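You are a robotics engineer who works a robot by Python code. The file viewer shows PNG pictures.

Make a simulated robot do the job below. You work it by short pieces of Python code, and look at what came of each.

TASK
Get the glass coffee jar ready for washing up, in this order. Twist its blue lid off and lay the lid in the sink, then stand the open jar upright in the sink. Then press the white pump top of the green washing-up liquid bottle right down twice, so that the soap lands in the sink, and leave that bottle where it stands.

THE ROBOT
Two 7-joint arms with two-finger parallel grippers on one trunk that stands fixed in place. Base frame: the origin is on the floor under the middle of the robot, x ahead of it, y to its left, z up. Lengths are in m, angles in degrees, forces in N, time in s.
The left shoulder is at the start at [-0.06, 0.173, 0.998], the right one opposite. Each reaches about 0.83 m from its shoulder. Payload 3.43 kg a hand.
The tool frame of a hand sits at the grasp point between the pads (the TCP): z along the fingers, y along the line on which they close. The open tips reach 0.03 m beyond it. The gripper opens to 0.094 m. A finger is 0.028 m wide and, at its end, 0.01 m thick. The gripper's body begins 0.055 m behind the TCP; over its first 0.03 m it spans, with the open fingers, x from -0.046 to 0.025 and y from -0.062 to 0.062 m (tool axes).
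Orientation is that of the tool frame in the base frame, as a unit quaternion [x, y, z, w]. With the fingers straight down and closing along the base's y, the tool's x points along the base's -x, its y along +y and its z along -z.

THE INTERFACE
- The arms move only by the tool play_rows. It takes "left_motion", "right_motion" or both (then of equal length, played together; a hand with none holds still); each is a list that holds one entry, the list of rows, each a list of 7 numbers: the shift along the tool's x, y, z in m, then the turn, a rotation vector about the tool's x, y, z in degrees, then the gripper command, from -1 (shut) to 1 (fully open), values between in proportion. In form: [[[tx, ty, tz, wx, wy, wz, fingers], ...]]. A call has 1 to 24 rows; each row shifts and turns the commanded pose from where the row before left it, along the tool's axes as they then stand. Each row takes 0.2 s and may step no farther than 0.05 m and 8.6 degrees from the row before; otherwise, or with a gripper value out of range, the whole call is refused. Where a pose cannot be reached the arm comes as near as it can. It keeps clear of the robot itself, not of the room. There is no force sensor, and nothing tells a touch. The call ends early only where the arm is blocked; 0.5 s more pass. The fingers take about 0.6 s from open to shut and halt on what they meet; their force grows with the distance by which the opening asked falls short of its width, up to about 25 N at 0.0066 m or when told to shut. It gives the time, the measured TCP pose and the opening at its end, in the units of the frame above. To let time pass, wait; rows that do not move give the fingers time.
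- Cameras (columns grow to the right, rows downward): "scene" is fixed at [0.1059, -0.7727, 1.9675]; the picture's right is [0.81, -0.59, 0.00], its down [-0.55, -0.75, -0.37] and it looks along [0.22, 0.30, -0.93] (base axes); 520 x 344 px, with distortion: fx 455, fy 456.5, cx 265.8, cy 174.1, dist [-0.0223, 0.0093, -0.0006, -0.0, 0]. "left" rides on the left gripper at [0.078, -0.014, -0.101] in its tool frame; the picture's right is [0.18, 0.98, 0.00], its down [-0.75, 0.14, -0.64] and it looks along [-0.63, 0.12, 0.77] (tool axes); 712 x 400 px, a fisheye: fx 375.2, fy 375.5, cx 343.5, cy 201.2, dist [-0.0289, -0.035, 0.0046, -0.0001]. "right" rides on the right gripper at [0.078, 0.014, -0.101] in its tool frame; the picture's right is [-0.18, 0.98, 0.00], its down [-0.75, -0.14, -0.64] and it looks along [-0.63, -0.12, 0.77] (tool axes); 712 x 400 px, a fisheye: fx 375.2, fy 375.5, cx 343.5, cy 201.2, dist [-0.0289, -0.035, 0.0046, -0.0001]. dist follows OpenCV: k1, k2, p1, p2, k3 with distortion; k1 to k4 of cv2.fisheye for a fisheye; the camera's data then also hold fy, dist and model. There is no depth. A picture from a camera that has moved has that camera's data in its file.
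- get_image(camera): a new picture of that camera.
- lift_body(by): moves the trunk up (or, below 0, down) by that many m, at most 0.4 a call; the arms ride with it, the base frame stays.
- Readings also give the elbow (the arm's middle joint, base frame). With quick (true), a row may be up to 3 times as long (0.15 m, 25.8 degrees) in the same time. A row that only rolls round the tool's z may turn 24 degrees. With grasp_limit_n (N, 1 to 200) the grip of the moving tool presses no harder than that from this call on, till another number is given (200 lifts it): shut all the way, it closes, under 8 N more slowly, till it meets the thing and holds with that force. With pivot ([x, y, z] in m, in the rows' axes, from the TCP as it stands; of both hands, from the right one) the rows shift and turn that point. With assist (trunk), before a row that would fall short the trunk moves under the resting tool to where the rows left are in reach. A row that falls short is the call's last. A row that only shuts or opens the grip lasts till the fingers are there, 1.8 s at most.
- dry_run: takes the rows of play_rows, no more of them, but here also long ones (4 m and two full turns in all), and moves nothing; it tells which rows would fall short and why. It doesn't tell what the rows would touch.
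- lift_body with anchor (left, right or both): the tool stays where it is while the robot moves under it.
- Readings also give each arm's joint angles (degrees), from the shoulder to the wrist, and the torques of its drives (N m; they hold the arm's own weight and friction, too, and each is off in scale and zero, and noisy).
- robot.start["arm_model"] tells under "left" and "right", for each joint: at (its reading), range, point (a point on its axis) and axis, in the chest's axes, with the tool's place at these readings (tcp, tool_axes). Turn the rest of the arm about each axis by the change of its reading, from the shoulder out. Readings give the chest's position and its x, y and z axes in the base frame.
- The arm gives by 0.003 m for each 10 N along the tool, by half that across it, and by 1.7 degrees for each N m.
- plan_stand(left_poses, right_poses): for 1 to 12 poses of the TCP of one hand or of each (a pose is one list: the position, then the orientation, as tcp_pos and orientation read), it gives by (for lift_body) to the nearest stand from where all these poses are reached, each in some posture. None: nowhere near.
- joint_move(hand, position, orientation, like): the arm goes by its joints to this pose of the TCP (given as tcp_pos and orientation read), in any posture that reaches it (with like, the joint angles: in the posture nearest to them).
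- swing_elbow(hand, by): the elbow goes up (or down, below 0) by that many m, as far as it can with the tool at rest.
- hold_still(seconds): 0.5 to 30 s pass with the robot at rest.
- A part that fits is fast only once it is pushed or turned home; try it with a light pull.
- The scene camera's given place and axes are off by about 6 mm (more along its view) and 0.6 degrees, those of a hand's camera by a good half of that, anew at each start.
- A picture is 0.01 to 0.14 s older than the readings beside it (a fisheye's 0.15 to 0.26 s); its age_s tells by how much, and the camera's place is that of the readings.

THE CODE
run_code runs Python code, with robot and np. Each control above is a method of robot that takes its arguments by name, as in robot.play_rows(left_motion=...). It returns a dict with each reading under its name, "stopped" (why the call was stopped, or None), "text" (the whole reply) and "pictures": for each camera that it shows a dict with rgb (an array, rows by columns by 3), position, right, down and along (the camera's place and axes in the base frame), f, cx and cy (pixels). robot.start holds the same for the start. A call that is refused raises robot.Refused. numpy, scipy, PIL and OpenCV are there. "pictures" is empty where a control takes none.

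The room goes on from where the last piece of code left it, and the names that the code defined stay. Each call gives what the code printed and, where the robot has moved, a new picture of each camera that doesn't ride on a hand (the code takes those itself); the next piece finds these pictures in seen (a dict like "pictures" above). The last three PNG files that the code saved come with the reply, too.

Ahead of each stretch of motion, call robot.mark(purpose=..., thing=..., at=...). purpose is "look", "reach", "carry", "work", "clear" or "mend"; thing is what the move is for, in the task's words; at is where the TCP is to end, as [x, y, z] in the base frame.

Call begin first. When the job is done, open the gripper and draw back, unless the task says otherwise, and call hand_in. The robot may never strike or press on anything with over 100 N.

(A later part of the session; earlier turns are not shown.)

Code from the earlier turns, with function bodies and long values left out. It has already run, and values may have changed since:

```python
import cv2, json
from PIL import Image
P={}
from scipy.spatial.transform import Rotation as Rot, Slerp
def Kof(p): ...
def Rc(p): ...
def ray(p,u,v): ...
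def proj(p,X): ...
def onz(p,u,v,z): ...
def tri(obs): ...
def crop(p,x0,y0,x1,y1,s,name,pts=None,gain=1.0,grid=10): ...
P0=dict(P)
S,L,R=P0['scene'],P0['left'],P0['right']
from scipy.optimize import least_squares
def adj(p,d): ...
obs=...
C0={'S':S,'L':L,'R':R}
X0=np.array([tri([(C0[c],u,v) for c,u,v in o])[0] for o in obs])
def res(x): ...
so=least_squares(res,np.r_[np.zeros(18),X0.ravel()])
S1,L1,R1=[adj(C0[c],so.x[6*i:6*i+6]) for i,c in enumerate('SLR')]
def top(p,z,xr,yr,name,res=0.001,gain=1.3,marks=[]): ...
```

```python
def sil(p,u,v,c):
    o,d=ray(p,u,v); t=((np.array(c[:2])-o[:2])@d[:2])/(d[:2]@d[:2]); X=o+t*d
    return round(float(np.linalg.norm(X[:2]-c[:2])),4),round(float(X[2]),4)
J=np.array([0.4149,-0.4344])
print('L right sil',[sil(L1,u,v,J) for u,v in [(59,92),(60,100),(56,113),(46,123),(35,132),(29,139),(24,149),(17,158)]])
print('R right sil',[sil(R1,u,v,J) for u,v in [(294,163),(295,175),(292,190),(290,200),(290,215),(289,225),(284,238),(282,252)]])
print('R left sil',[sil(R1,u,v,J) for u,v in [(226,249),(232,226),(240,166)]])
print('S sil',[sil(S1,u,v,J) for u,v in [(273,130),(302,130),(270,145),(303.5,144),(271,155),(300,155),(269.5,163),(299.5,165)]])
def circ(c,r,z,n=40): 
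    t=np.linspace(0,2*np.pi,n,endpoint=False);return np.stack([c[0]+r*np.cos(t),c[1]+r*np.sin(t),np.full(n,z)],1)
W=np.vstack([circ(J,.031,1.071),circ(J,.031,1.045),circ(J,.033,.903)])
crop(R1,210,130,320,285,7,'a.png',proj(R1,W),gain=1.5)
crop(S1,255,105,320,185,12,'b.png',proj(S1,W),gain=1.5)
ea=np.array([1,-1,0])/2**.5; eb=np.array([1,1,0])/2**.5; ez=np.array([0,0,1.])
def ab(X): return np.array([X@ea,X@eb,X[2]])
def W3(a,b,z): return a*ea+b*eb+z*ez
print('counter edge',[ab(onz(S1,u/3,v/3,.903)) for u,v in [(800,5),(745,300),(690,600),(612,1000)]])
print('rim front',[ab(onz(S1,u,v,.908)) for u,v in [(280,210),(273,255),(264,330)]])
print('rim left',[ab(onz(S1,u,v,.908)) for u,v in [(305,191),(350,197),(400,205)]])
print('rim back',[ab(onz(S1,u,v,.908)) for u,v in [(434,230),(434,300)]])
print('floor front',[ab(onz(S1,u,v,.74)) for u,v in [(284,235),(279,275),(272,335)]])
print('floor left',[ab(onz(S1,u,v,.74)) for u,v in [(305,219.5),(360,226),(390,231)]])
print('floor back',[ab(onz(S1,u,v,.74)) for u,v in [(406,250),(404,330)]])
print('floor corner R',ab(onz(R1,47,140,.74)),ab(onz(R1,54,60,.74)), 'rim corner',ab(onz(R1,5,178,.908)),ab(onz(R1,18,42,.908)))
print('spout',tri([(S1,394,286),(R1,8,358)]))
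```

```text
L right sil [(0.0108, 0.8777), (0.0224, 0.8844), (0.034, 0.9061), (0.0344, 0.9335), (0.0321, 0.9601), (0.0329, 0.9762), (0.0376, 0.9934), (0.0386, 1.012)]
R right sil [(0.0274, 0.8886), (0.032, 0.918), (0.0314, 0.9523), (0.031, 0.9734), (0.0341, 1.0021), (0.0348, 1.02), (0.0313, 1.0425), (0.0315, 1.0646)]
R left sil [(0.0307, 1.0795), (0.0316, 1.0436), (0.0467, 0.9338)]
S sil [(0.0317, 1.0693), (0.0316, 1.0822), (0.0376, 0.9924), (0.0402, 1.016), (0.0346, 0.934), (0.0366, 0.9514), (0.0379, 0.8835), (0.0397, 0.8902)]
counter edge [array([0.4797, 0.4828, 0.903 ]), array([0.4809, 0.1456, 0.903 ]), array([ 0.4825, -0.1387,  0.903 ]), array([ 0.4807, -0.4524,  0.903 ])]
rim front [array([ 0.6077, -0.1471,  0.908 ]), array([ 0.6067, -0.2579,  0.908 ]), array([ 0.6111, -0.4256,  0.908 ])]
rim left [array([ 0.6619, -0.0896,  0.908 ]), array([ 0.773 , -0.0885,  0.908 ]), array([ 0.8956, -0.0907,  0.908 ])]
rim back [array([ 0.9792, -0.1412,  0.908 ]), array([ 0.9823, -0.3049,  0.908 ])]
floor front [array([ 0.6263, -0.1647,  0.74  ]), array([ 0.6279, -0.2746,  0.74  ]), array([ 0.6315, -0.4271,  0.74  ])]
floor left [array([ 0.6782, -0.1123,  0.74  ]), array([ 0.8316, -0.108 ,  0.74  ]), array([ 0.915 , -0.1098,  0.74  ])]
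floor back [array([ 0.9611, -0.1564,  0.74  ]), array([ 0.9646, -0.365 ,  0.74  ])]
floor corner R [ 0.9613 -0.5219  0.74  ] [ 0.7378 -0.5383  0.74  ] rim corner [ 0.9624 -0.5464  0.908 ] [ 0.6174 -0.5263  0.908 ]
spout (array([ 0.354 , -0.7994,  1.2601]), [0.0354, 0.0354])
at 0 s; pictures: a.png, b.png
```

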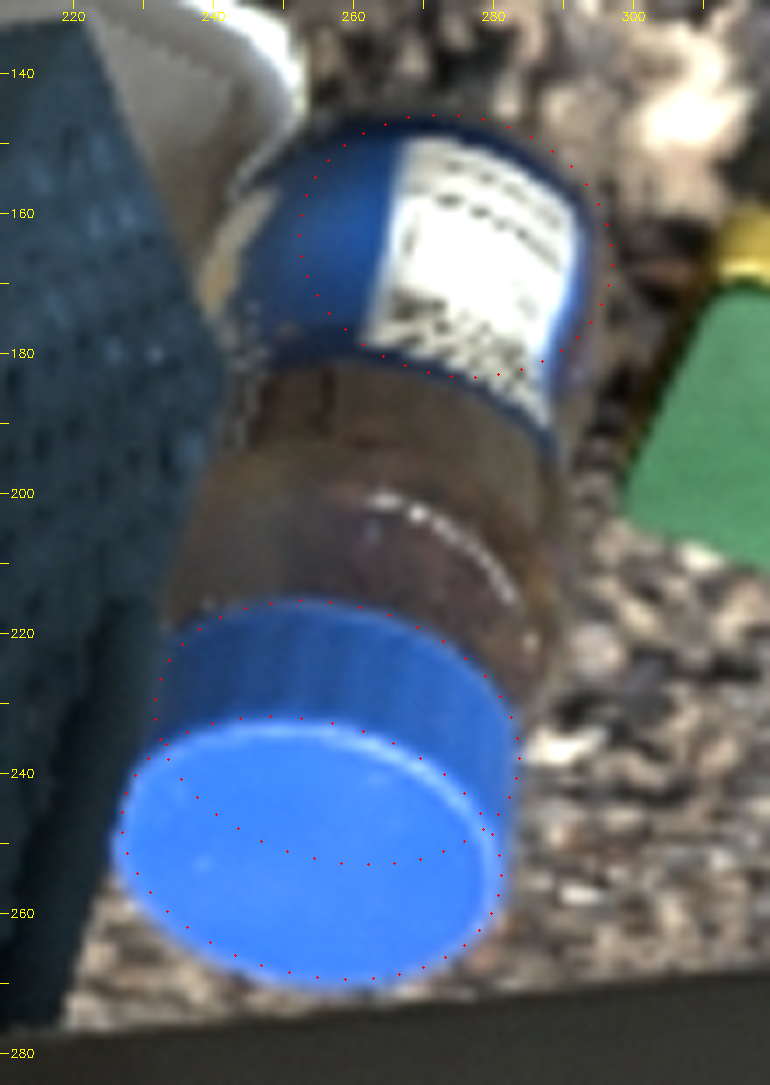

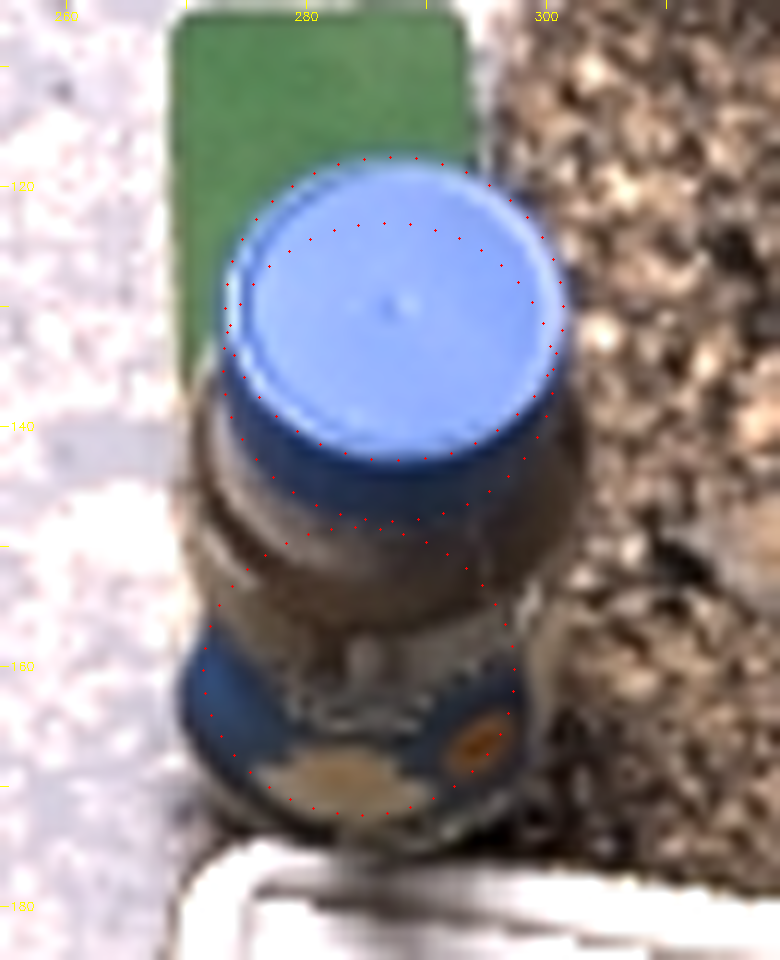

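```python
AM=robot.start['arm_model']
ST=robot.start
def chest(st): return np.array(st['chest position']),np.array(st['chest axes']).T
def fk(h,q,st,pts=False):
    m=AM[h];Rr=np.eye(3);t=np.zeros(3);Pj=[]
    for i in range(7):
        ax=np.array(m['axis'][i]);ax=ax/np.linalg.norm(ax);p=np.array(m['point'][i])
        Pj.append(Rr@p+t)
        Ri=Rot.from_rotvec(ax*np.radians(q[i]-m['at'][i])).as_matrix()
        t=Rr@(p-Ri@p)+t;Rr=Rr@Ri
    cp,cR=chest(st)
    X=cR@(Rr@np.array(m['tcp'])+t)+cp;M=cR@Rr@np.array(m['tool_axes']).T
    if pts: return X,M,[cR@p+cp for p in Pj]
    return X,M
def ik(h,X,M,q0,st,w=0.002):
    rg=np.array(AM[h]['range'])
    def f(q):
        x,m=fk(h,q,st);return np.r_[(x-X)*1000,Rot.from_matrix(m@M.T).as_rotvec()*200,w*(q-q0)]
    s=least_squares(f,np.clip(q0,rg[:,0]+1.1,rg[:,1]-1.1),bounds=(rg[:,0]+1,rg[:,1]-1))
    r=f(s.x);return s.x,np.linalg.norm(r[:3]),np.degrees(np.linalg.norm(r[3:6])/200)
def frame(z,y):
    z=np.array(z,float);z/=np.linalg.norm(z);y=np.array(y,float);y-=z*(y@z);y/=np.linalg.norm(y);return np.array([np.cross(y,z),y,z]).T
def quat(M): return list(map(float,Rot.from_matrix(M).as_quat()))
def pose(X,M): return list(map(float,X))+quat(M)
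def hd(az): return np.array([np.cos(np.radians(az)),np.sin(np.radians(az)),0])
def Rz(a): return Rot.from_euler('z',a,degrees=True).as_matrix()
def down(yaw,tilt=0):  # yaw 0 = start pose (camera toward -x); tilt leans the fingers along hd(yaw)
    return frame(-ez*np.cos(np.radians(tilt))+hd(yaw)*np.sin(np.radians(tilt)),hd(yaw+90))
print(fk('left',ST['left_joint angles'],ST),fk('right',ST['right_joint angles'],ST))
qL=np.array(ST['left_joint angles']);qR=np.array(ST['right_joint angles'])
for az in [-40,-50,-60]:
  for tilt in [90,75,60]:
    for fl in [0,180]:
        M=down(az,tilt)@Rz(fl);X=np.r_[J,0.968]
        q,e,a=ik('left',X,M,qL,ST)
        print(az,tilt,fl,q.round(0),round(e,1),round(a,1),fk('left',q,ST,1)[2][3].round(3))
print()
for yaw in [-150,-90,-45,0,45,90,150]:
    q,e,a=ik('right',np.r_[J,1.075],down(yaw),qR,ST);print(yaw,q.round(0),round(e,1),round(a,1))
for nm,X,M in [('lid',W3(.69,-.42,.775),down(-45)),('lid',W3(.69,-.33,.775),down(-45)),('jar',W3(.69,-.33,.89),down(-45)),('pump',np.array([.409,-.667,.94]),down(-45))]:
    print(nm,robot.plan_stand(right_poses=[pose(X,M)])['text'])
```

```text
(array([ 0.2955, -0.0328,  1.1836]), array([[-1.    , -0.0007,  0.0003],
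       [-0.0007,  1.    , -0.0011],
       [-0.0003, -0.0011, -1.    ]])) (array([ 0.2116, -0.2952,  1.2466]), array([[-1.    , -0.0005,  0.0013],
       [-0.0005,  1.    ,  0.0006],
       [-0.0013,  0.0007, -1.    ]]))
-40 90 0 [-75.  85. -45.  60.  33. -30.   0.] 0.0 0.0 [ 0.061 -0.113  1.091]
-40 90 180 [-39.  81.  33.  60.  11. -46. 120.] 0.0 0.0 [ 0.189 -0.025  1.058]
-40 75 0 [ -48.   74.   18.   57. -134.   33.  106.] 0.0 0.0 [ 0.162 -0.037  1.104]
-40 75 180 [-51.  73.  11.  57.  48. -30. 111.] 0.0 0.0 [ 0.153 -0.044  1.111]
-40 60 0 [-62.  75. -15.  43. -48.  21.  50.] 0.0 0.0 [ 0.115 -0.073  1.115]
-40 60 180 [-78.  91. -78.  43.  68.  26. 171.] 0.0 0.0 [ 0.056 -0.12   1.074]
-50 90 0 [-64.  77. -26.  62.   5. -35.   3.] 0.0 0.0 [ 0.112 -0.078  1.111]
-50 90 180 [-30.  83.  46.  62.  -3. -36. 116.] 0.0 0.0 [0.216 0.007 1.034]
-50 75 0 [-69.  75. -34.  59.  -8. -14.  22.] 0.0 0.0 [ 0.094 -0.08   1.128]
-50 75 180 [-44.  72.  19.  59.  35. -22. 112.] 0.0 0.0 [ 0.178 -0.018  1.108]
-50 60 0 [-56.  72.  -4.  46. -44.  16.  32.] 0.0 0.0 [ 0.14  -0.051  1.121]
-50 60 180 [-68.  76. -37.  46.  35.  15. 162.] 0.0 0.0 [ 0.101 -0.081  1.12 ]
-60 90 0 [-51.  73.  -7.  61. -21. -34.   4.] 0.0 0.0 [ 0.161 -0.038  1.106]
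-60 90 180 [-21.  90.  63.  61. -10. -22. 103.] 0.0 0.0 [0.231 0.031 0.992]
-60 75 0 [-54.  70.  -8.  58. -31. -13.  16.] 0.0 0.0 [ 0.152 -0.035  1.127]
-60 75 180 [-37.  73.  29.  58.  27. -12. 106.] 0.0 0.0 [0.201 0.005 1.091]
-60 60 0 [-46.  72.  15.  45. -41.  18.   8.] 0.0 0.0 [ 0.171 -0.027  1.106]
-60 60 180 [-59.  73. -19.  45.  32.  16. 144.] 0.0 0.0 [ 0.135 -0.055  1.12 ]

-150 [ 14.  29.  -6.  37. -13.  99. 126.] 0.0 0.0
-90 [ 17.  29.   2.  37. -18. 100.  68.] 0.0 0.0
-45 [ 19.  29.   8.  37. -21. 100.  24.] 0.0 0.0
0 [ 22.  30.  13.  37. -25. 100. -20.] 0.0 0.0
45 [ 24.  30.  18.  37. -28. 101. -64.] 0.0 0.0
90 [  26.   30.   24.   37.  -31.  102. -108.] 0.0 0.0
150 [  28.   31.   30.   37.  -35.  102. -167.] 0.0 0.0
lid by: None
lid by: None
jar by: None
pump by: None
at 0 s; pictures: scene
```

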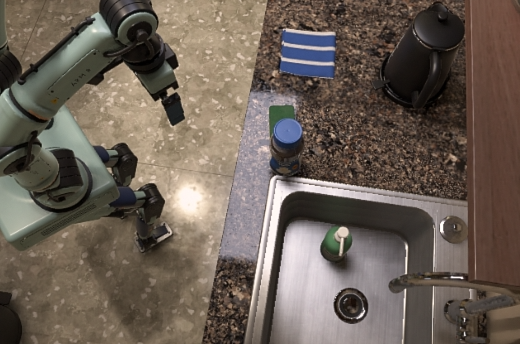

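```python
def tp(st,h): return np.array(st[h+'_tcp_pos']),Rot.from_quat(st[h+'_orientation']).as_matrix()
X,M=tp(ST,'right')
# rectify onto the tool's x-z plane (y=0)
def rect_tool(p,X,M,y,name):
    xs=np.arange(.16,-.12,-.0005);zs=np.arange(-.30,.06,.0005)
    ZZ,XX=np.meshgrid(zs,xs,indexing='ij')
    Pw=np.stack([XX.ravel(),np.full(XX.size,y),ZZ.ravel()],1)@M.T+X
    uv=proj(p,Pw).astype(np.float32)
    im=cv2.remap(p['rgb'],uv[:,0].reshape(XX.shape),uv[:,1].reshape(XX.shape),cv2.INTER_CUBIC)
    im=(255*(im/255.)**.6).astype(np.uint8)
    for x in np.arange(-.1,.16,.05):
        c=int((.16-x)/.0005);cv2.line(im,(c,0),(c,im.shape[0]),(255,255,0),1);cv2.putText(im,f'{x:.2f}',(c+2,12),0,.45,(255,255,0),1)
    for z in np.arange(-.25,.06,.05):
        r=int((z+.3)/.0005);cv2.line(im,(0,r),(im.shape[1],r),(255,255,0),1);cv2.putText(im,f'{z:.2f}',(2,r-3),0,.45,(255,255,0),1)
    Image.fromarray(im).save(name)
rect_tool(S1,X,M,0,'a.png')
pp=dict(S1);pp['rgb']=(255*(S1['rgb']/255.)**.6).astype(np.uint8)
box=np.array([[x,y,z] for x in(-.046,.025) for y in (-.062,.062) for z in (-.055,-.085)]+[[.078,.014,-.101],[0,0,0],[0,-.047,.03],[0,0,-.205]])@M.T+X
crop(pp,60,0,210,140,8,'b.png',proj(pp,box))
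print(proj(pp,box))
pp=dict(R1);pp['rgb']=(255*(R1['rgb']/255.)**.6).astype(np.uint8)
crop(pp,590,110,712,380,4,'c.png')
```

```text
[[192.422   84.3491]
 [189.6733  74.3298]
 [154.7509  36.3884]
 [150.814   25.1693]
 [156.7907 106.0892]
 [152.6321  96.6874]
 [120.1064  56.1973]
 [114.8448  45.4699]
 [ 97.5793  75.4333]
 [157.576   90.2536]
 [174.2407 116.4073]
 [125.6536  12.782 ]]
at 0 s; pictures: a.png, b.png, c.png
```

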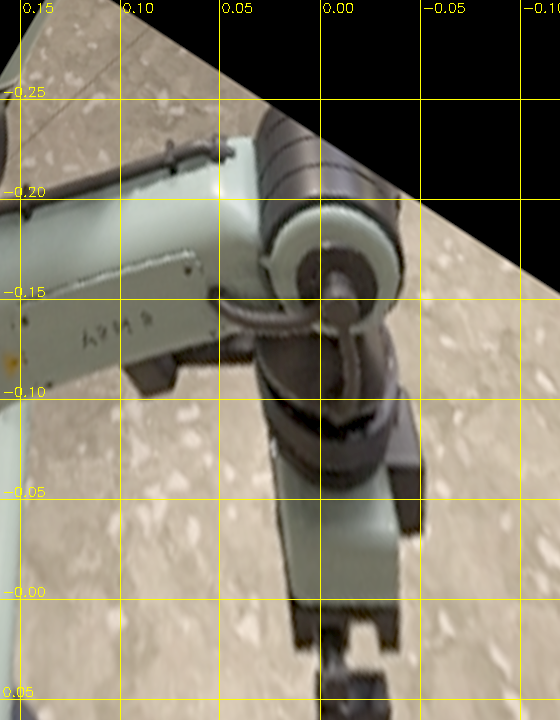

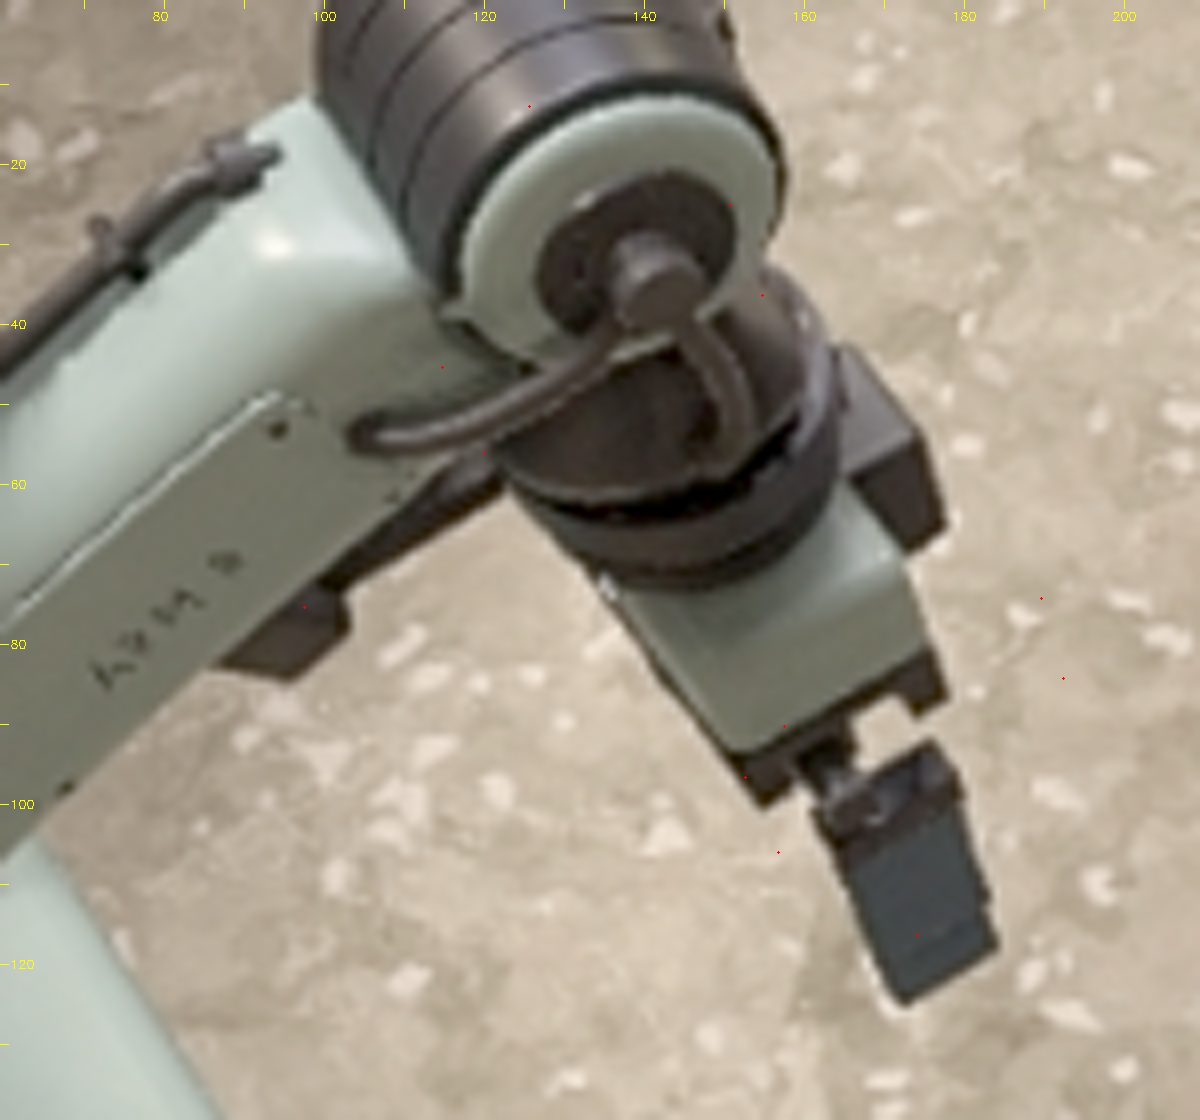

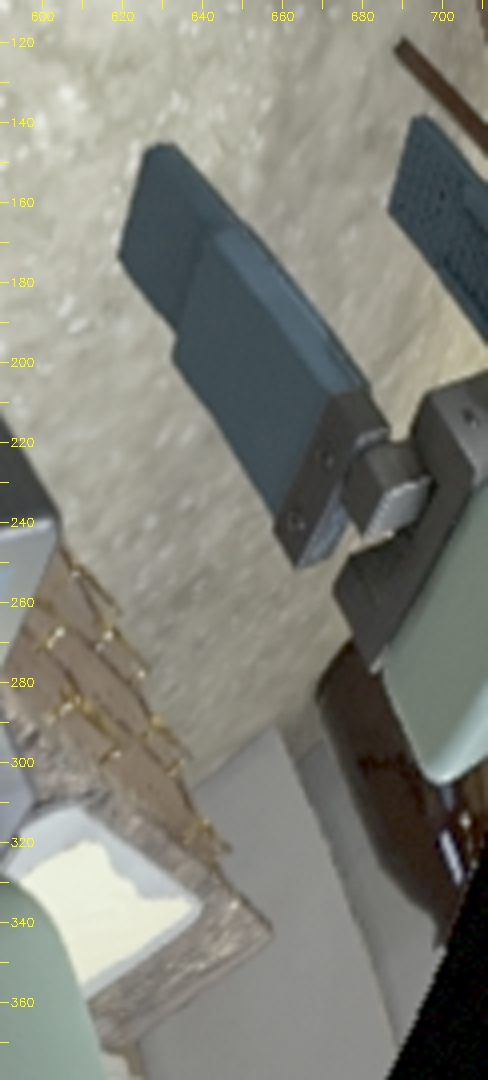

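```python
def boxpts(x0,x1,y0,y1,z0,z1,d=.01):
    g=[np.linspace(a,b,max(2,int(round(abs(b-a)/d))+1)) for a,b in((x0,x1),(y0,y1),(z0,z1))]
    G=np.stack(np.meshgrid(*g,indexing='ij'),-1);m=np.zeros(G.shape[:3],bool);m[[0,-1]]=True;m[:,[0,-1]]=True;m[:,:,[0,-1]]=True
    return G[m]
def grip_pts(h,gap=.094,fingers=True):
    s=1 if h=='right' else -1
    Pp=[boxpts(-.027,.027,-.06,.06,-.118,-.055),boxpts(-.048,-.025,-.025,.025,-.118,-.07),boxpts(.02,.102,s*.014-.022,s*.014+.022,-.13,-.088)]
    for z in np.arange(-.12,-.175,-.01): Pp.append(circ([0,0],.04,z,16))
    if fingers:
      for sg in(-1,1):
        Pp+= [boxpts(-.015,.015,sg*gap/2,sg*(gap/2+.016),-.055,0.005),boxpts(-.014,.014,sg*gap/2,sg*(gap/2+.01),0.005,.03)]
    return np.vstack(Pp)
BOT=np.array([.4088,-.6672]);NOZ=np.array([.3727,-.7038,.919])
def segd(Pw,A,B):
    A=np.array(A);B=np.array(B);t=np.clip((Pw-A)@(B-A)/((B-A)@(B-A)),0,1);return np.linalg.norm(Pw-A-t[:,None]*(B-A),axis=1)
def cyld(Pw,c,r,z0,z1):
    dr=np.linalg.norm(Pw[:,:2]-c[:2],axis=1)-r;dz=np.maximum(z0-Pw[:,2],Pw[:,2]-z1)
    return np.where((dr>0)&(dz>0),np.hypot(dr,dz),np.maximum(dr,dz))
ZF=.74
def env(Pw,floor=True):
    a=Pw@ea;b=Pw@eb;z=Pw[:,2]
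    sh=0.016*np.clip((.908-z)/.168,0,1)
    qa=np.abs(a-.795)-(.186-sh-.05);qb=np.abs(b+.322)-(.232-sh-.05)
    ins=-(np.hypot(np.maximum(qa,0),np.maximum(qb,0))+np.minimum(np.maximum(qa,qb),0)-.05)
    hz=np.maximum(ins,.48-a);dz=z-.909
    d={'counter':np.where((hz>0)&(dz>0),np.hypot(hz,dz),np.maximum(hz,dz))}
    if floor:d['floor']=z-ZF
    d['bottle']=np.minimum(np.minimum(cyld(Pw,BOT,.037,.74,.885),cyld(Pw,BOT,.015,.74,.924)),segd(Pw,np.r_[BOT,.917],NOZ)-.008)
    d['tap']=np.minimum(segd(Pw,W3(.847,-.318,1.08),W3(.87,-.318,1.24)),segd(Pw,W3(1.0,-.318,1.24),W3(.87,-.318,1.24)))-.02
    return d
def clear(h,X,M,q=None,gap=.094,st=None):
    d={k:round(float(v.min()),3) for k,v in env(grip_pts(h,gap)@M.T+X).items()}
    if q is not None:
        Pj=fk(h,q,st or ST,1)[2];t=np.linspace(0,1,20)[:,None]
        e=env(np.vstack([Pj[3]*(1-t)+Pj[5]*t,Pj[3]*(1-t)+Pj[1]*t]));d['arm']=round(float(min(v.min() for v in e.values())-.05),3)
    return d
def lean(yaw,az,t): return Rot.from_rotvec(-hd(az+90)*np.radians(t)).as_matrix()@down(yaw)
SH=np.array([-.06,-.173,.998])
for a_,b_ in [(.68,-.30),(.69,-.31),(.70,-.32)]:
  for yaw in [75,90,105,120]:
    for t in [0,5,10]:
        X=W3(a_,b_,.776);M=lean(yaw,-60,t)
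        q,e,an=ik('right',X,M,np.array([0,60,10,35,-10,70,-140.]),ST)
        print(a_,b_,yaw,t,round(np.linalg.norm(X-.205*M[:,2]-SH),3),q.round(0),round(e,1),clear('right',X,M,q,.08))
```

```text
0.68 -0.3 75 0 0.615 [  55.   54.   -2.   33.   -3.   71. -132.] 0.0 {'counter': -0.002, 'floor': 0.006, 'bottle': 0.04, 'tap': 0.166, 'arm': 0.036}
0.68 -0.3 75 5 0.598 [  53.   48.   -6.   47.    0.   59. -133.] 0.0 {'counter': -0.007, 'floor': 0.002, 'bottle': 0.041, 'tap': 0.174, 'arm': 0.035}
0.68 -0.3 75 10 0.58 [  52.   44.   -8.   57.    2.   48. -133.] 0.0 {'counter': -0.016, 'floor': -0.001, 'bottle': 0.043, 'tap': 0.185, 'arm': 0.028}
0.68 -0.3 90 0 0.615 [  56.   54.    0.   33.   -5.   71. -146.] 0.0 {'counter': 0.002, 'floor': 0.006, 'bottle': 0.043, 'tap': 0.165, 'arm': 0.036}
0.68 -0.3 90 5 0.598 [  54.   48.   -3.   47.   -2.   59. -147.] 0.0 {'counter': -0.003, 'floor': 0.003, 'bottle': 0.046, 'tap': 0.174, 'arm': 0.035}
0.68 -0.3 90 10 0.58 [  53.   43.   -5.   57.   -2.   48. -147.] 0.0 {'counter': -0.012, 'floor': 0.0, 'bottle': 0.048, 'tap': 0.18, 'arm': 0.028}
0.68 -0.3 105 0 0.615 [  56.   54.    2.   33.   -7.   71. -161.] 0.0 {'counter': 0.01, 'floor': 0.006, 'bottle': 0.038, 'tap': 0.165, 'arm': 0.036}
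0.68 -0.3 105 5 0.598 [  55.   48.    0.   47.   -5.   59. -160.] 0.0 {'counter': 0.005, 'floor': 0.004, 'bottle': 0.042, 'tap': 0.168, 'arm': 0.035}
0.68 -0.3 105 10 0.58 [  55.   43.   -1.   57.   -5.   49. -160.] 0.0 {'counter': -0.004, 'floor': 0.002, 'bottle': 0.048, 'tap': 0.167, 'arm': 0.028}
0.68 -0.3 120 0 0.615 [  61.   55.   21.   33.  -23.   73. -171.] 0.0 {'counter': 0.012, 'floor': 0.006, 'bottle': 0.04, 'tap': 0.166, 'arm': 0.035}
0.68 -0.3 120 5 0.598 [  60.   48.   12.   47.  -16.   60. -171.] 0.0 {'counter': 0.006, 'floor': 0.005, 'bottle': 0.042, 'tap': 0.163, 'arm': 0.035}
0.68 -0.3 120 10 0.58 [  59.   44.    7.   57.  -13.   49. -171.] 0.0 {'counter': -0.003, 'floor': 0.004, 'bottle': 0.043, 'tap': 0.162, 'arm': 0.028}
0.69 -0.31 75 0 0.627 [  56.   64.    1.   13.   -5.   81. -133.] 1.3 {'counter': 0.008, 'floor': 0.006, 'bottle': 0.039, 'tap': 0.159, 'arm': 0.024}
0.69 -0.31 75 5 0.61 [  55.   52.   -3.   39.   -2.   63. -133.] 0.0 {'counter': 0.003, 'floor': 0.002, 'bottle': 0.045, 'tap': 0.167, 'arm': 0.036}
0.69 -0.31 75 10 0.592 [  53.   46.   -6.   51.    1.   52. -134.] 0.0 {'counter': -0.006, 'floor': -0.001, 'bottle': 0.046, 'tap': 0.176, 'arm': 0.031}
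0.69 -0.31 90 0 0.627 [  56.   64.    2.   13.   -6.   81. -148.] 1.3 {'counter': 0.012, 'floor': 0.006, 'bottle': 0.043, 'tap': 0.158, 'arm': 0.024}
0.69 -0.31 90 5 0.61 [  56.   52.   -1.   38.   -4.   63. -147.] 0.0 {'counter': 0.007, 'floor': 0.003, 'bottle': 0.046, 'tap': 0.166, 'arm': 0.036}
0.69 -0.31 90 10 0.592 [  55.   46.   -3.   50.   -2.   52. -147.] 0.0 {'counter': -0.002, 'floor': 0.0, 'bottle': 0.048, 'tap': 0.176, 'arm': 0.031}
0.69 -0.31 105 0 0.627 [  57.   64.    3.   13.   -7.   81. -163.] 1.3 {'counter': 0.02, 'floor': 0.006, 'bottle': 0.04, 'tap': 0.158, 'arm': 0.024}
0.69 -0.31 105 5 0.61 [  57.   52.    2.   38.   -6.   63. -161.] 0.0 {'counter': 0.015, 'floor': 0.004, 'bottle': 0.042, 'tap': 0.165, 'arm': 0.035}
0.69 -0.31 105 10 0.592 [  56.   46.   -0.   50.   -5.   52. -161.] 0.0 {'counter': 0.006, 'floor': 0.002, 'bottle': 0.046, 'tap': 0.164, 'arm': 0.031}
0.69 -0.31 120 0 0.627 [  63.   69.   85.   14.  -87.   88. -171.] 1.3 {'counter': 0.022, 'floor': 0.006, 'bottle': 0.038, 'tap': 0.159, 'arm': 0.024}
0.69 -0.31 120 5 0.61 [  62.   53.   19.   38.  -22.   65. -171.] 0.0 {'counter': 0.016, 'floor': 0.005, 'bottle': 0.043, 'tap': 0.159, 'arm': 0.035}
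0.69 -0.31 120 10 0.592 [  61.   47.   12.   50.  -16.   53. -171.] 0.0 {'counter': 0.007, 'floor': 0.004, 'bottle': 0.046, 'tap': 0.157, 'arm': 0.031}
0.7 -0.32 75 0 0.639 [  56.   64.   -6.   13.    3.   80. -134.] 7.2 {'counter': 0.018, 'floor': 0.006, 'bottle': 0.039, 'tap': 0.152, 'arm': 0.024}
0.7 -0.32 75 5 0.622 [  57.   58.    1.   25.   -5.   71. -133.] 0.0 {'counter': 0.013, 'floor': 0.002, 'bottle': 0.042, 'tap': 0.159, 'arm': 0.031}
0.7 -0.32 75 10 0.604 [  55.   50.   -4.   43.   -1.   56. -134.] 0.0 {'counter': 0.004, 'floor': -0.001, 'bottle': 0.048, 'tap': 0.169, 'arm': 0.033}
0.7 -0.32 90 0 0.639 [  56.   64.   -6.   13.    2.   80. -149.] 7.2 {'counter': 0.022, 'floor': 0.006, 'bottle': 0.043, 'tap': 0.151, 'arm': 0.024}
0.7 -0.32 90 5 0.622 [  57.   58.    3.   25.   -6.   71. -148.] 0.0 {'counter': 0.017, 'floor': 0.003, 'bottle': 0.046, 'tap': 0.159, 'arm': 0.031}
0.7 -0.32 90 10 0.604 [  56.   50.   -1.   43.   -3.   56. -148.] 0.0 {'counter': 0.008, 'floor': 0.0, 'bottle': 0.05, 'tap': 0.168, 'arm': 0.033}
0.7 -0.32 105 0 0.639 [  56.   64.   -5.   13.    2.   80. -164.] 7.2 {'counter': 0.03, 'floor': 0.006, 'bottle': 0.044, 'tap': 0.152, 'arm': 0.024}
0.7 -0.32 105 5 0.622 [  58.   58.    4.   25.   -8.   71. -162.] 0.0 {'counter': 0.025, 'floor': 0.004, 'bottle': 0.045, 'tap': 0.159, 'arm': 0.031}
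0.7 -0.32 105 10 0.604 [  57.   50.    1.   43.   -6.   56. -162.] 0.0 {'counter': 0.016, 'floor': 0.002, 'bottle': 0.046, 'tap': 0.161, 'arm': 0.033}
0.7 -0.32 120 0 0.639 [  65.   70.   88.   15.  -89.   86. -171.] 7.2 {'counter': 0.032, 'floor': 0.006, 'bottle': 0.039, 'tap': 0.152, 'arm': 0.024}
0.7 -0.32 120 5 0.622 [  64.   60.   36.   25.  -38.   73. -171.] 0.0 {'counter': 0.026, 'floor': 0.005, 'bottle': 0.041, 'tap': 0.156, 'arm': 0.029}
0.7 -0.32 120 10 0.604 [  63.   51.   17.   43.  -21.   57. -171.] 0.0 {'counter': 0.017, 'floor': 0.004, 'bottle': 0.046, 'tap': 0.154, 'arm': 0.032}
at 0 s; pictures: none, as the robot has not moved
```

```python
for z in [1.079,1.09,1.10,1.11,1.12,1.14,1.16]:
    print(z,round(np.linalg.norm(np.r_[J,z+.205]-SH),3),robot.plan_stand(right_poses=[pose(np.r_[J,z],down(0))])['text'])
for az,t in [(-45,88),(-50,88),(-55,88)]:
    print(az,robot.plan_stand(left_poses=[pose(np.r_[J,.972],down(az,t)@Rz(180))])['text'])
for X,M in [(W3(.70,-.30,.776),lean(110,-60,7)),(W3(.70,-.41,.915),down(-66,25)),(np.r_[BOT,.96],down(-46,25))]:
    print(robot.plan_stand(right_poses=[pose(X,M)])['text'])
def rows_of(X0,M0,poses,g):
    out=[];X,M=X0,M0
    for i,(Xn,Mn) in enumerate(poses):
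        gi=g[i] if hasattr(g,'__len__') else g
        out.append([*map(float,M.T@(Xn-X)),*map(float,np.degrees(Rot.from_matrix(M.T@Mn).as_rotvec())),float(gi)]);X,M=Xn,Mn
    return out
def mx(rows):
    r=np.array(rows);return np.linalg.norm(r[:,:3],axis=1).max().round(4),np.linalg.norm(r[:,3:6],axis=1).max().round(2)
X0,M0=tp(ST,'right')
for z in [1.079,1.10,1.11,1.13]:
    print(robot.dry_run(right_motion=[rows_of(X0,M0,[(np.r_[J,z],down(0))],1)])['text'])
```

```text
1.079 0.613 by: None
1.09 0.618 by: None
1.1 0.623 by: None
1.11 0.628 by: None
1.12 0.633 by: None
1.14 0.644 by: None
1.16 0.655 by: None
-45 by: 0.0
-50 by: 0.0
-55 by: 0.0
by: None
by: 0.0
by: None
every row is in reach
every row is in reach
every row is in reach
right hand would fall short: row 1 (row 1: joint 6 at its end (1 is at the shoulder); short by 0.023 m and 0.0 degrees; the last pose is in reach with the trunk moved by 0.05 m; with assist the robot looks for a place from which the rows are in reach)
at 0 s; pictures: scene
```

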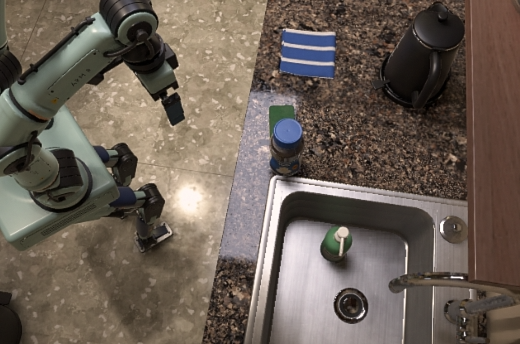

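```python
def ps(X,M): return robot.plan_stand(right_poses=[pose(X,M)])['text'].split('by:')[1].strip()
for z in [1.079,1.13,1.18]:
    print(z,[(d,ps(np.r_[(SH+hd(-29)*d)[:2],z],down(-29))) for d in [.44,.46,.48,.5,.51,.52,.53,.54]])
for z in [.776]:
    print(z,[(d,ps(np.r_[(SH+hd(-58)*d)[:2],z],down(-58))) for d in [.56,.58,.59,.6,.61,.62,.64]])
for z in [1.12,1.14,1.15,1.16,1.18]:
    print(z,robot.dry_run(right_motion=[rows_of(X0,M0,[(np.r_[J,z],down(0))],1)])['text'])
```

```text
1.079 [(0.44, '0.0'), (0.46, '0.0'), (0.48, '0.0'), (0.5, '0.0'), (0.51, '0.0'), (0.52, 'None'), (0.53, 'None'), (0.54, 'None')]
1.13 [(0.44, '0.0'), (0.46, '0.0'), (0.48, '0.0'), (0.5, 'None'), (0.51, 'None'), (0.52, 'None'), (0.53, 'None'), (0.54, 'None')]
1.18 [(0.44, '0.0'), (0.46, 'None'), (0.48, 'None'), (0.5, 'None'), (0.51, 'None'), (0.52, 'None'), (0.53, 'None'), (0.54, 'None')]
0.776 [(0.56, '0.0'), (0.58, '0.0'), (0.59, '0.0'), (0.6, 'None'), (0.61, 'None'), (0.62, 'None'), (0.64, 'None')]
1.12 right hand would fall short: row 1 (row 1: joint 6 at its end (1 is at the shoulder); short by 0.011 m and 0.0 degrees; the last pose is in reach with the trunk moved by 0.05 m; with assist the robot looks for a place from which the rows are in reach)
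1.14 right hand would fall short: row 1 (row 1: joint 6 at its end (1 is at the shoulder); short by 0.034 m and 0.0 degrees; the last pose is in reach with the trunk moved by 0.05 m; with assist the robot looks for a place from which the rows are in reach)
1.15 right hand would fall short: row 1 (row 1: joint 6 at its end (1 is at the shoulder); short by 0.044 m and 0.0 degrees; the last pose is in reach with the trunk moved by 0.05 m; with assist the robot looks for a place from which the rows are in reach)
1.16 right hand would fall short: row 1 (row 1: joint 6 at its end (1 is at the shoulder); short by 0.06 m and 0.0 degrees; the last pose is in reach with the trunk moved by 0.05 m; with assist the robot looks for a place from which the rows are in reach)
1.18 right hand would fall short: row 1 (row 1: joint 6 at its end (1 is at the shoulder); short by 0.083 m and 0.0 degrees; the last pose is in reach with the trunk moved by 0.05 m; with assist the robot looks for a place from which the rows are in reach)
at 0 s; pictures: scene
```

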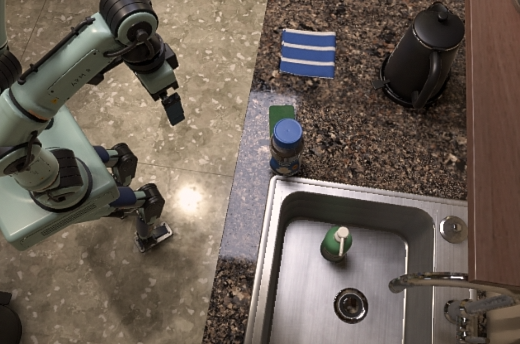

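```python
for z in [.776,.90,1.0]:
  for d in [.60,.615,.63,.645,.66,.70]:
    Xn=np.r_[(SH+hd(-58)*d)[:2],z]
    Xm=np.r_[(SH+hd(-50)*.5)[:2],1.05]
    print(z,d,robot.dry_run(right_motion=[rows_of(X0,M0,[(Xm,down(-30)),(Xn,down(-58))],1)])['text'][:260])
for z in [1.2,1.22,1.25]:
    print(z,robot.dry_run(right_motion=[rows_of(X0,M0,[(np.r_[J,z],down(0))],1)])['text'])
```

```text
0.776 0.6 every row is in reach
0.776 0.615 every row is in reach
0.776 0.63 right hand would fall short: row 2 (row 2: the arm is stretched; short by 0.012 m and 1.0 degrees; the last pose is in reach with the trunk moved by 0.05 m; with assist the robot looks for a place from which the rows are in reach)
0.776 0.645 right hand would fall short: row 2 (row 2: the arm is stretched; short by 0.042 m and 4.0 degrees; no clear posture reaches the last pose from here; it does with the tool turned by [-7.0, -29.0, 0.0] degrees about the base axes; with assist the robot looks for
0.776 0.66 right hand would fall short: row 2 (row 2: the arm is stretched; short by 0.07 m and 6.0 degrees; no clear posture reaches the last pose from here; it does with the tool turned by [-25.0, -16.0, 0.0] degrees about the base axes; with assist the robot looks for
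0.776 0.7 right hand would fall short: row 2 (row 2: the arm is stretched; short by 0.138 m and 11.0 degrees; no clear posture reaches the last pose from here; with assist the robot looks for a place from which the rows are in reach)
0.9 0.6 every row is in reach
0.9 0.615 every row is in reach
0.9 0.63 right hand would fall short: row 2 (row 2: the arm is stretched; short by 0.028 m and 4.0 degrees; the last pose is in reach with the trunk moved by 0.05 m; with assist the robot looks for a place from which the rows are in reach)
0.9 0.645 right hand would fall short: row 2 (row 2: the arm is stretched; short by 0.054 m and 7.0 degrees; no clear posture reaches the last pose from here; it does with the tool turned by [-25.0, -16.0, 0.0] degrees about the base axes; with assist the robot looks fo
0.9 0.66 right hand would fall short: row 2 (row 2: the arm is stretched; short by 0.078 m and 10.0 degrees; no clear posture reaches the last pose from here; it does with the tool turned by [-25.0, -16.0, 0.0] degrees about the base axes; with assist the robot looks f
0.9 0.7 right hand would fall short: row 2 (row 2: the arm is stretched; short by 0.132 m and 14.0 degrees; no clear posture reaches the last pose from here; with assist the robot looks for a place from which the rows are in reach)
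1.0 0.6 right hand would fall short: row 2 (row 2: the arm is stretched; short by 0.016 m and 3.0 degrees; the last pose is in reach with the trunk moved by 0.05 m; with assist the robot looks for a place from which the rows are in reach)
1.0 0.615 right hand would fall short: row 2 (row 2: the arm is stretched; short by 0.037 m and 7.0 degrees; the last pose is in reach with the trunk moved by 0.05 m; with assist the robot looks for a place from which the rows are in reach)
1.0 0.63 right hand would fall short: row 2 (row 2: the arm is stretched; short by 0.057 m and 10.0 degrees; no clear posture reaches the last pose from here; it does with the tool turned by [-25.0, -16.0, 0.0] degrees about the base axes; with assist the robot looks f
1.0 0.645 right hand would fall short: row 2 (row 2: the arm is stretched; short by 0.074 m and 12.0 degrees; no clear posture reaches the last pose from here; it does with the tool turned by [-25.0, -16.0, 0.0] degrees about the base axes; with assist the robot looks f
1.0 0.66 right hand would fall short: row 2 (row 2: the arm is stretched; short by 0.091 m and 14.0 degrees; no clear posture reaches the last pose from here; with assist the robot looks for a place from which the rows are in reach)
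1.0 0.7 right hand would fall short: row 2 (row 2: the arm is stretched; short by 0.134 m and 17.0 degrees; no clear posture reaches the last pose from here; with assist the robot looks for a place from which the rows are in reach)
1.2 right hand would fall short: row 1 (row 1: joint 6 at its end (1 is at the shoulder); short by 0.11 m and 0.0 degrees; the last pose is in reach with the trunk moved by 0.05 m; with assist the robot looks for a place from which the rows are in reach)
1.22 right hand would fall short: row 1 (row 1: joint 6 at its end (1 is at the shoulder); short by 0.126 m and 0.0 degrees; no clear posture reaches the last pose from here; with assist the robot looks for a place from which the rows are in reach)
1.25 right hand would fall short: row 1 (row 1: joint 6 at its end (1 is at the shoulder); short by 0.156 m and 0.0 degrees; no clear posture reaches the last pose from here; with assist the robot looks for a place from which the rows are in reach)
at 0 s; pictures: scene
```

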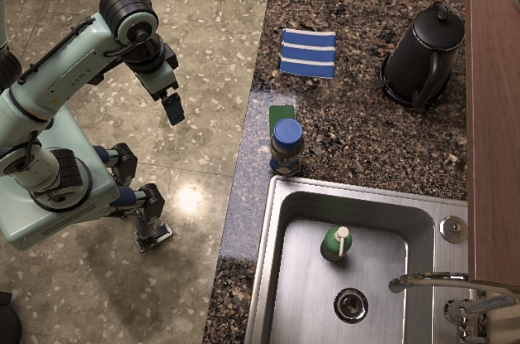

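```python
robot.mark(purpose='reach',thing='blue lid of the glass coffee jar',at=[0.212,-0.295,1.30])
ST=robot.lift_body(by=0.055)
print(ST['text'])
def snap(cams=('scene','left','right')):
    return {c:robot.get_image(camera=c)['pictures'][c] for c in cams}
P1=snap()
for c in ['left','right']:
    Image.fromarray(P1[c]['rgb']).resize((1424,800),Image.LANCZOS).save(c+'.png')
print([p.round(3) for p in fk('right',ST['right_joint angles'],ST,1)[2]])
```

```text
t: 1.4
left_tcp_pos: [0.2921, -0.0322, 1.2385]
left_orientation: [-0.001, 1.0, 0.0, 0.0]
left_finger_gap: 0.0937
left_joint angles: [-46.9, 19.9, 3.3, 72.1, -17.7, 100.3, 48.1]
left_joint torques: [-3.08, -5.19, 1.92, -5.62, -0.07, 0.03, -0.05]
left_elbow: [0.0962, 0.1778, 1.3553]
right_tcp_pos: [0.2089, -0.2944, 1.3005]
right_orientation: [0.0, 1.0, 0.001, 0.002]
right_finger_gap: 0.0939
right_joint angles: [7.1, -15.4, 12.6, 79.3, -18.3, 111.7, -3.0]
right_joint torques: [-1.42, -2.98, 3.03, -3.99, -0.19, 0.04, 0.1]
right_elbow: [-0.0534, -0.2702, 1.3644]
trunk travel left (down, up): [-0.33, 0.005]
chest position: [-0.0568, -0.0012, 1.0575]
chest axes: [[0.997, 0.0, -0.0778], [0.0, 1.0, 0.0001], [0.0778, -0.0001, 0.997]]
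[array([-0.038, -0.12 ,  0.907]), array([-0.027, -0.175,  1.055]), array([-0.045, -0.204,  1.146]), array([-0.054, -0.271,  1.364]), array([ 0.021, -0.286,  1.43 ]), array([ 0.209, -0.297,  1.506]), array([ 0.209, -0.297,  1.436])]
at 1 s; pictures: scene, left.png, right.png
```

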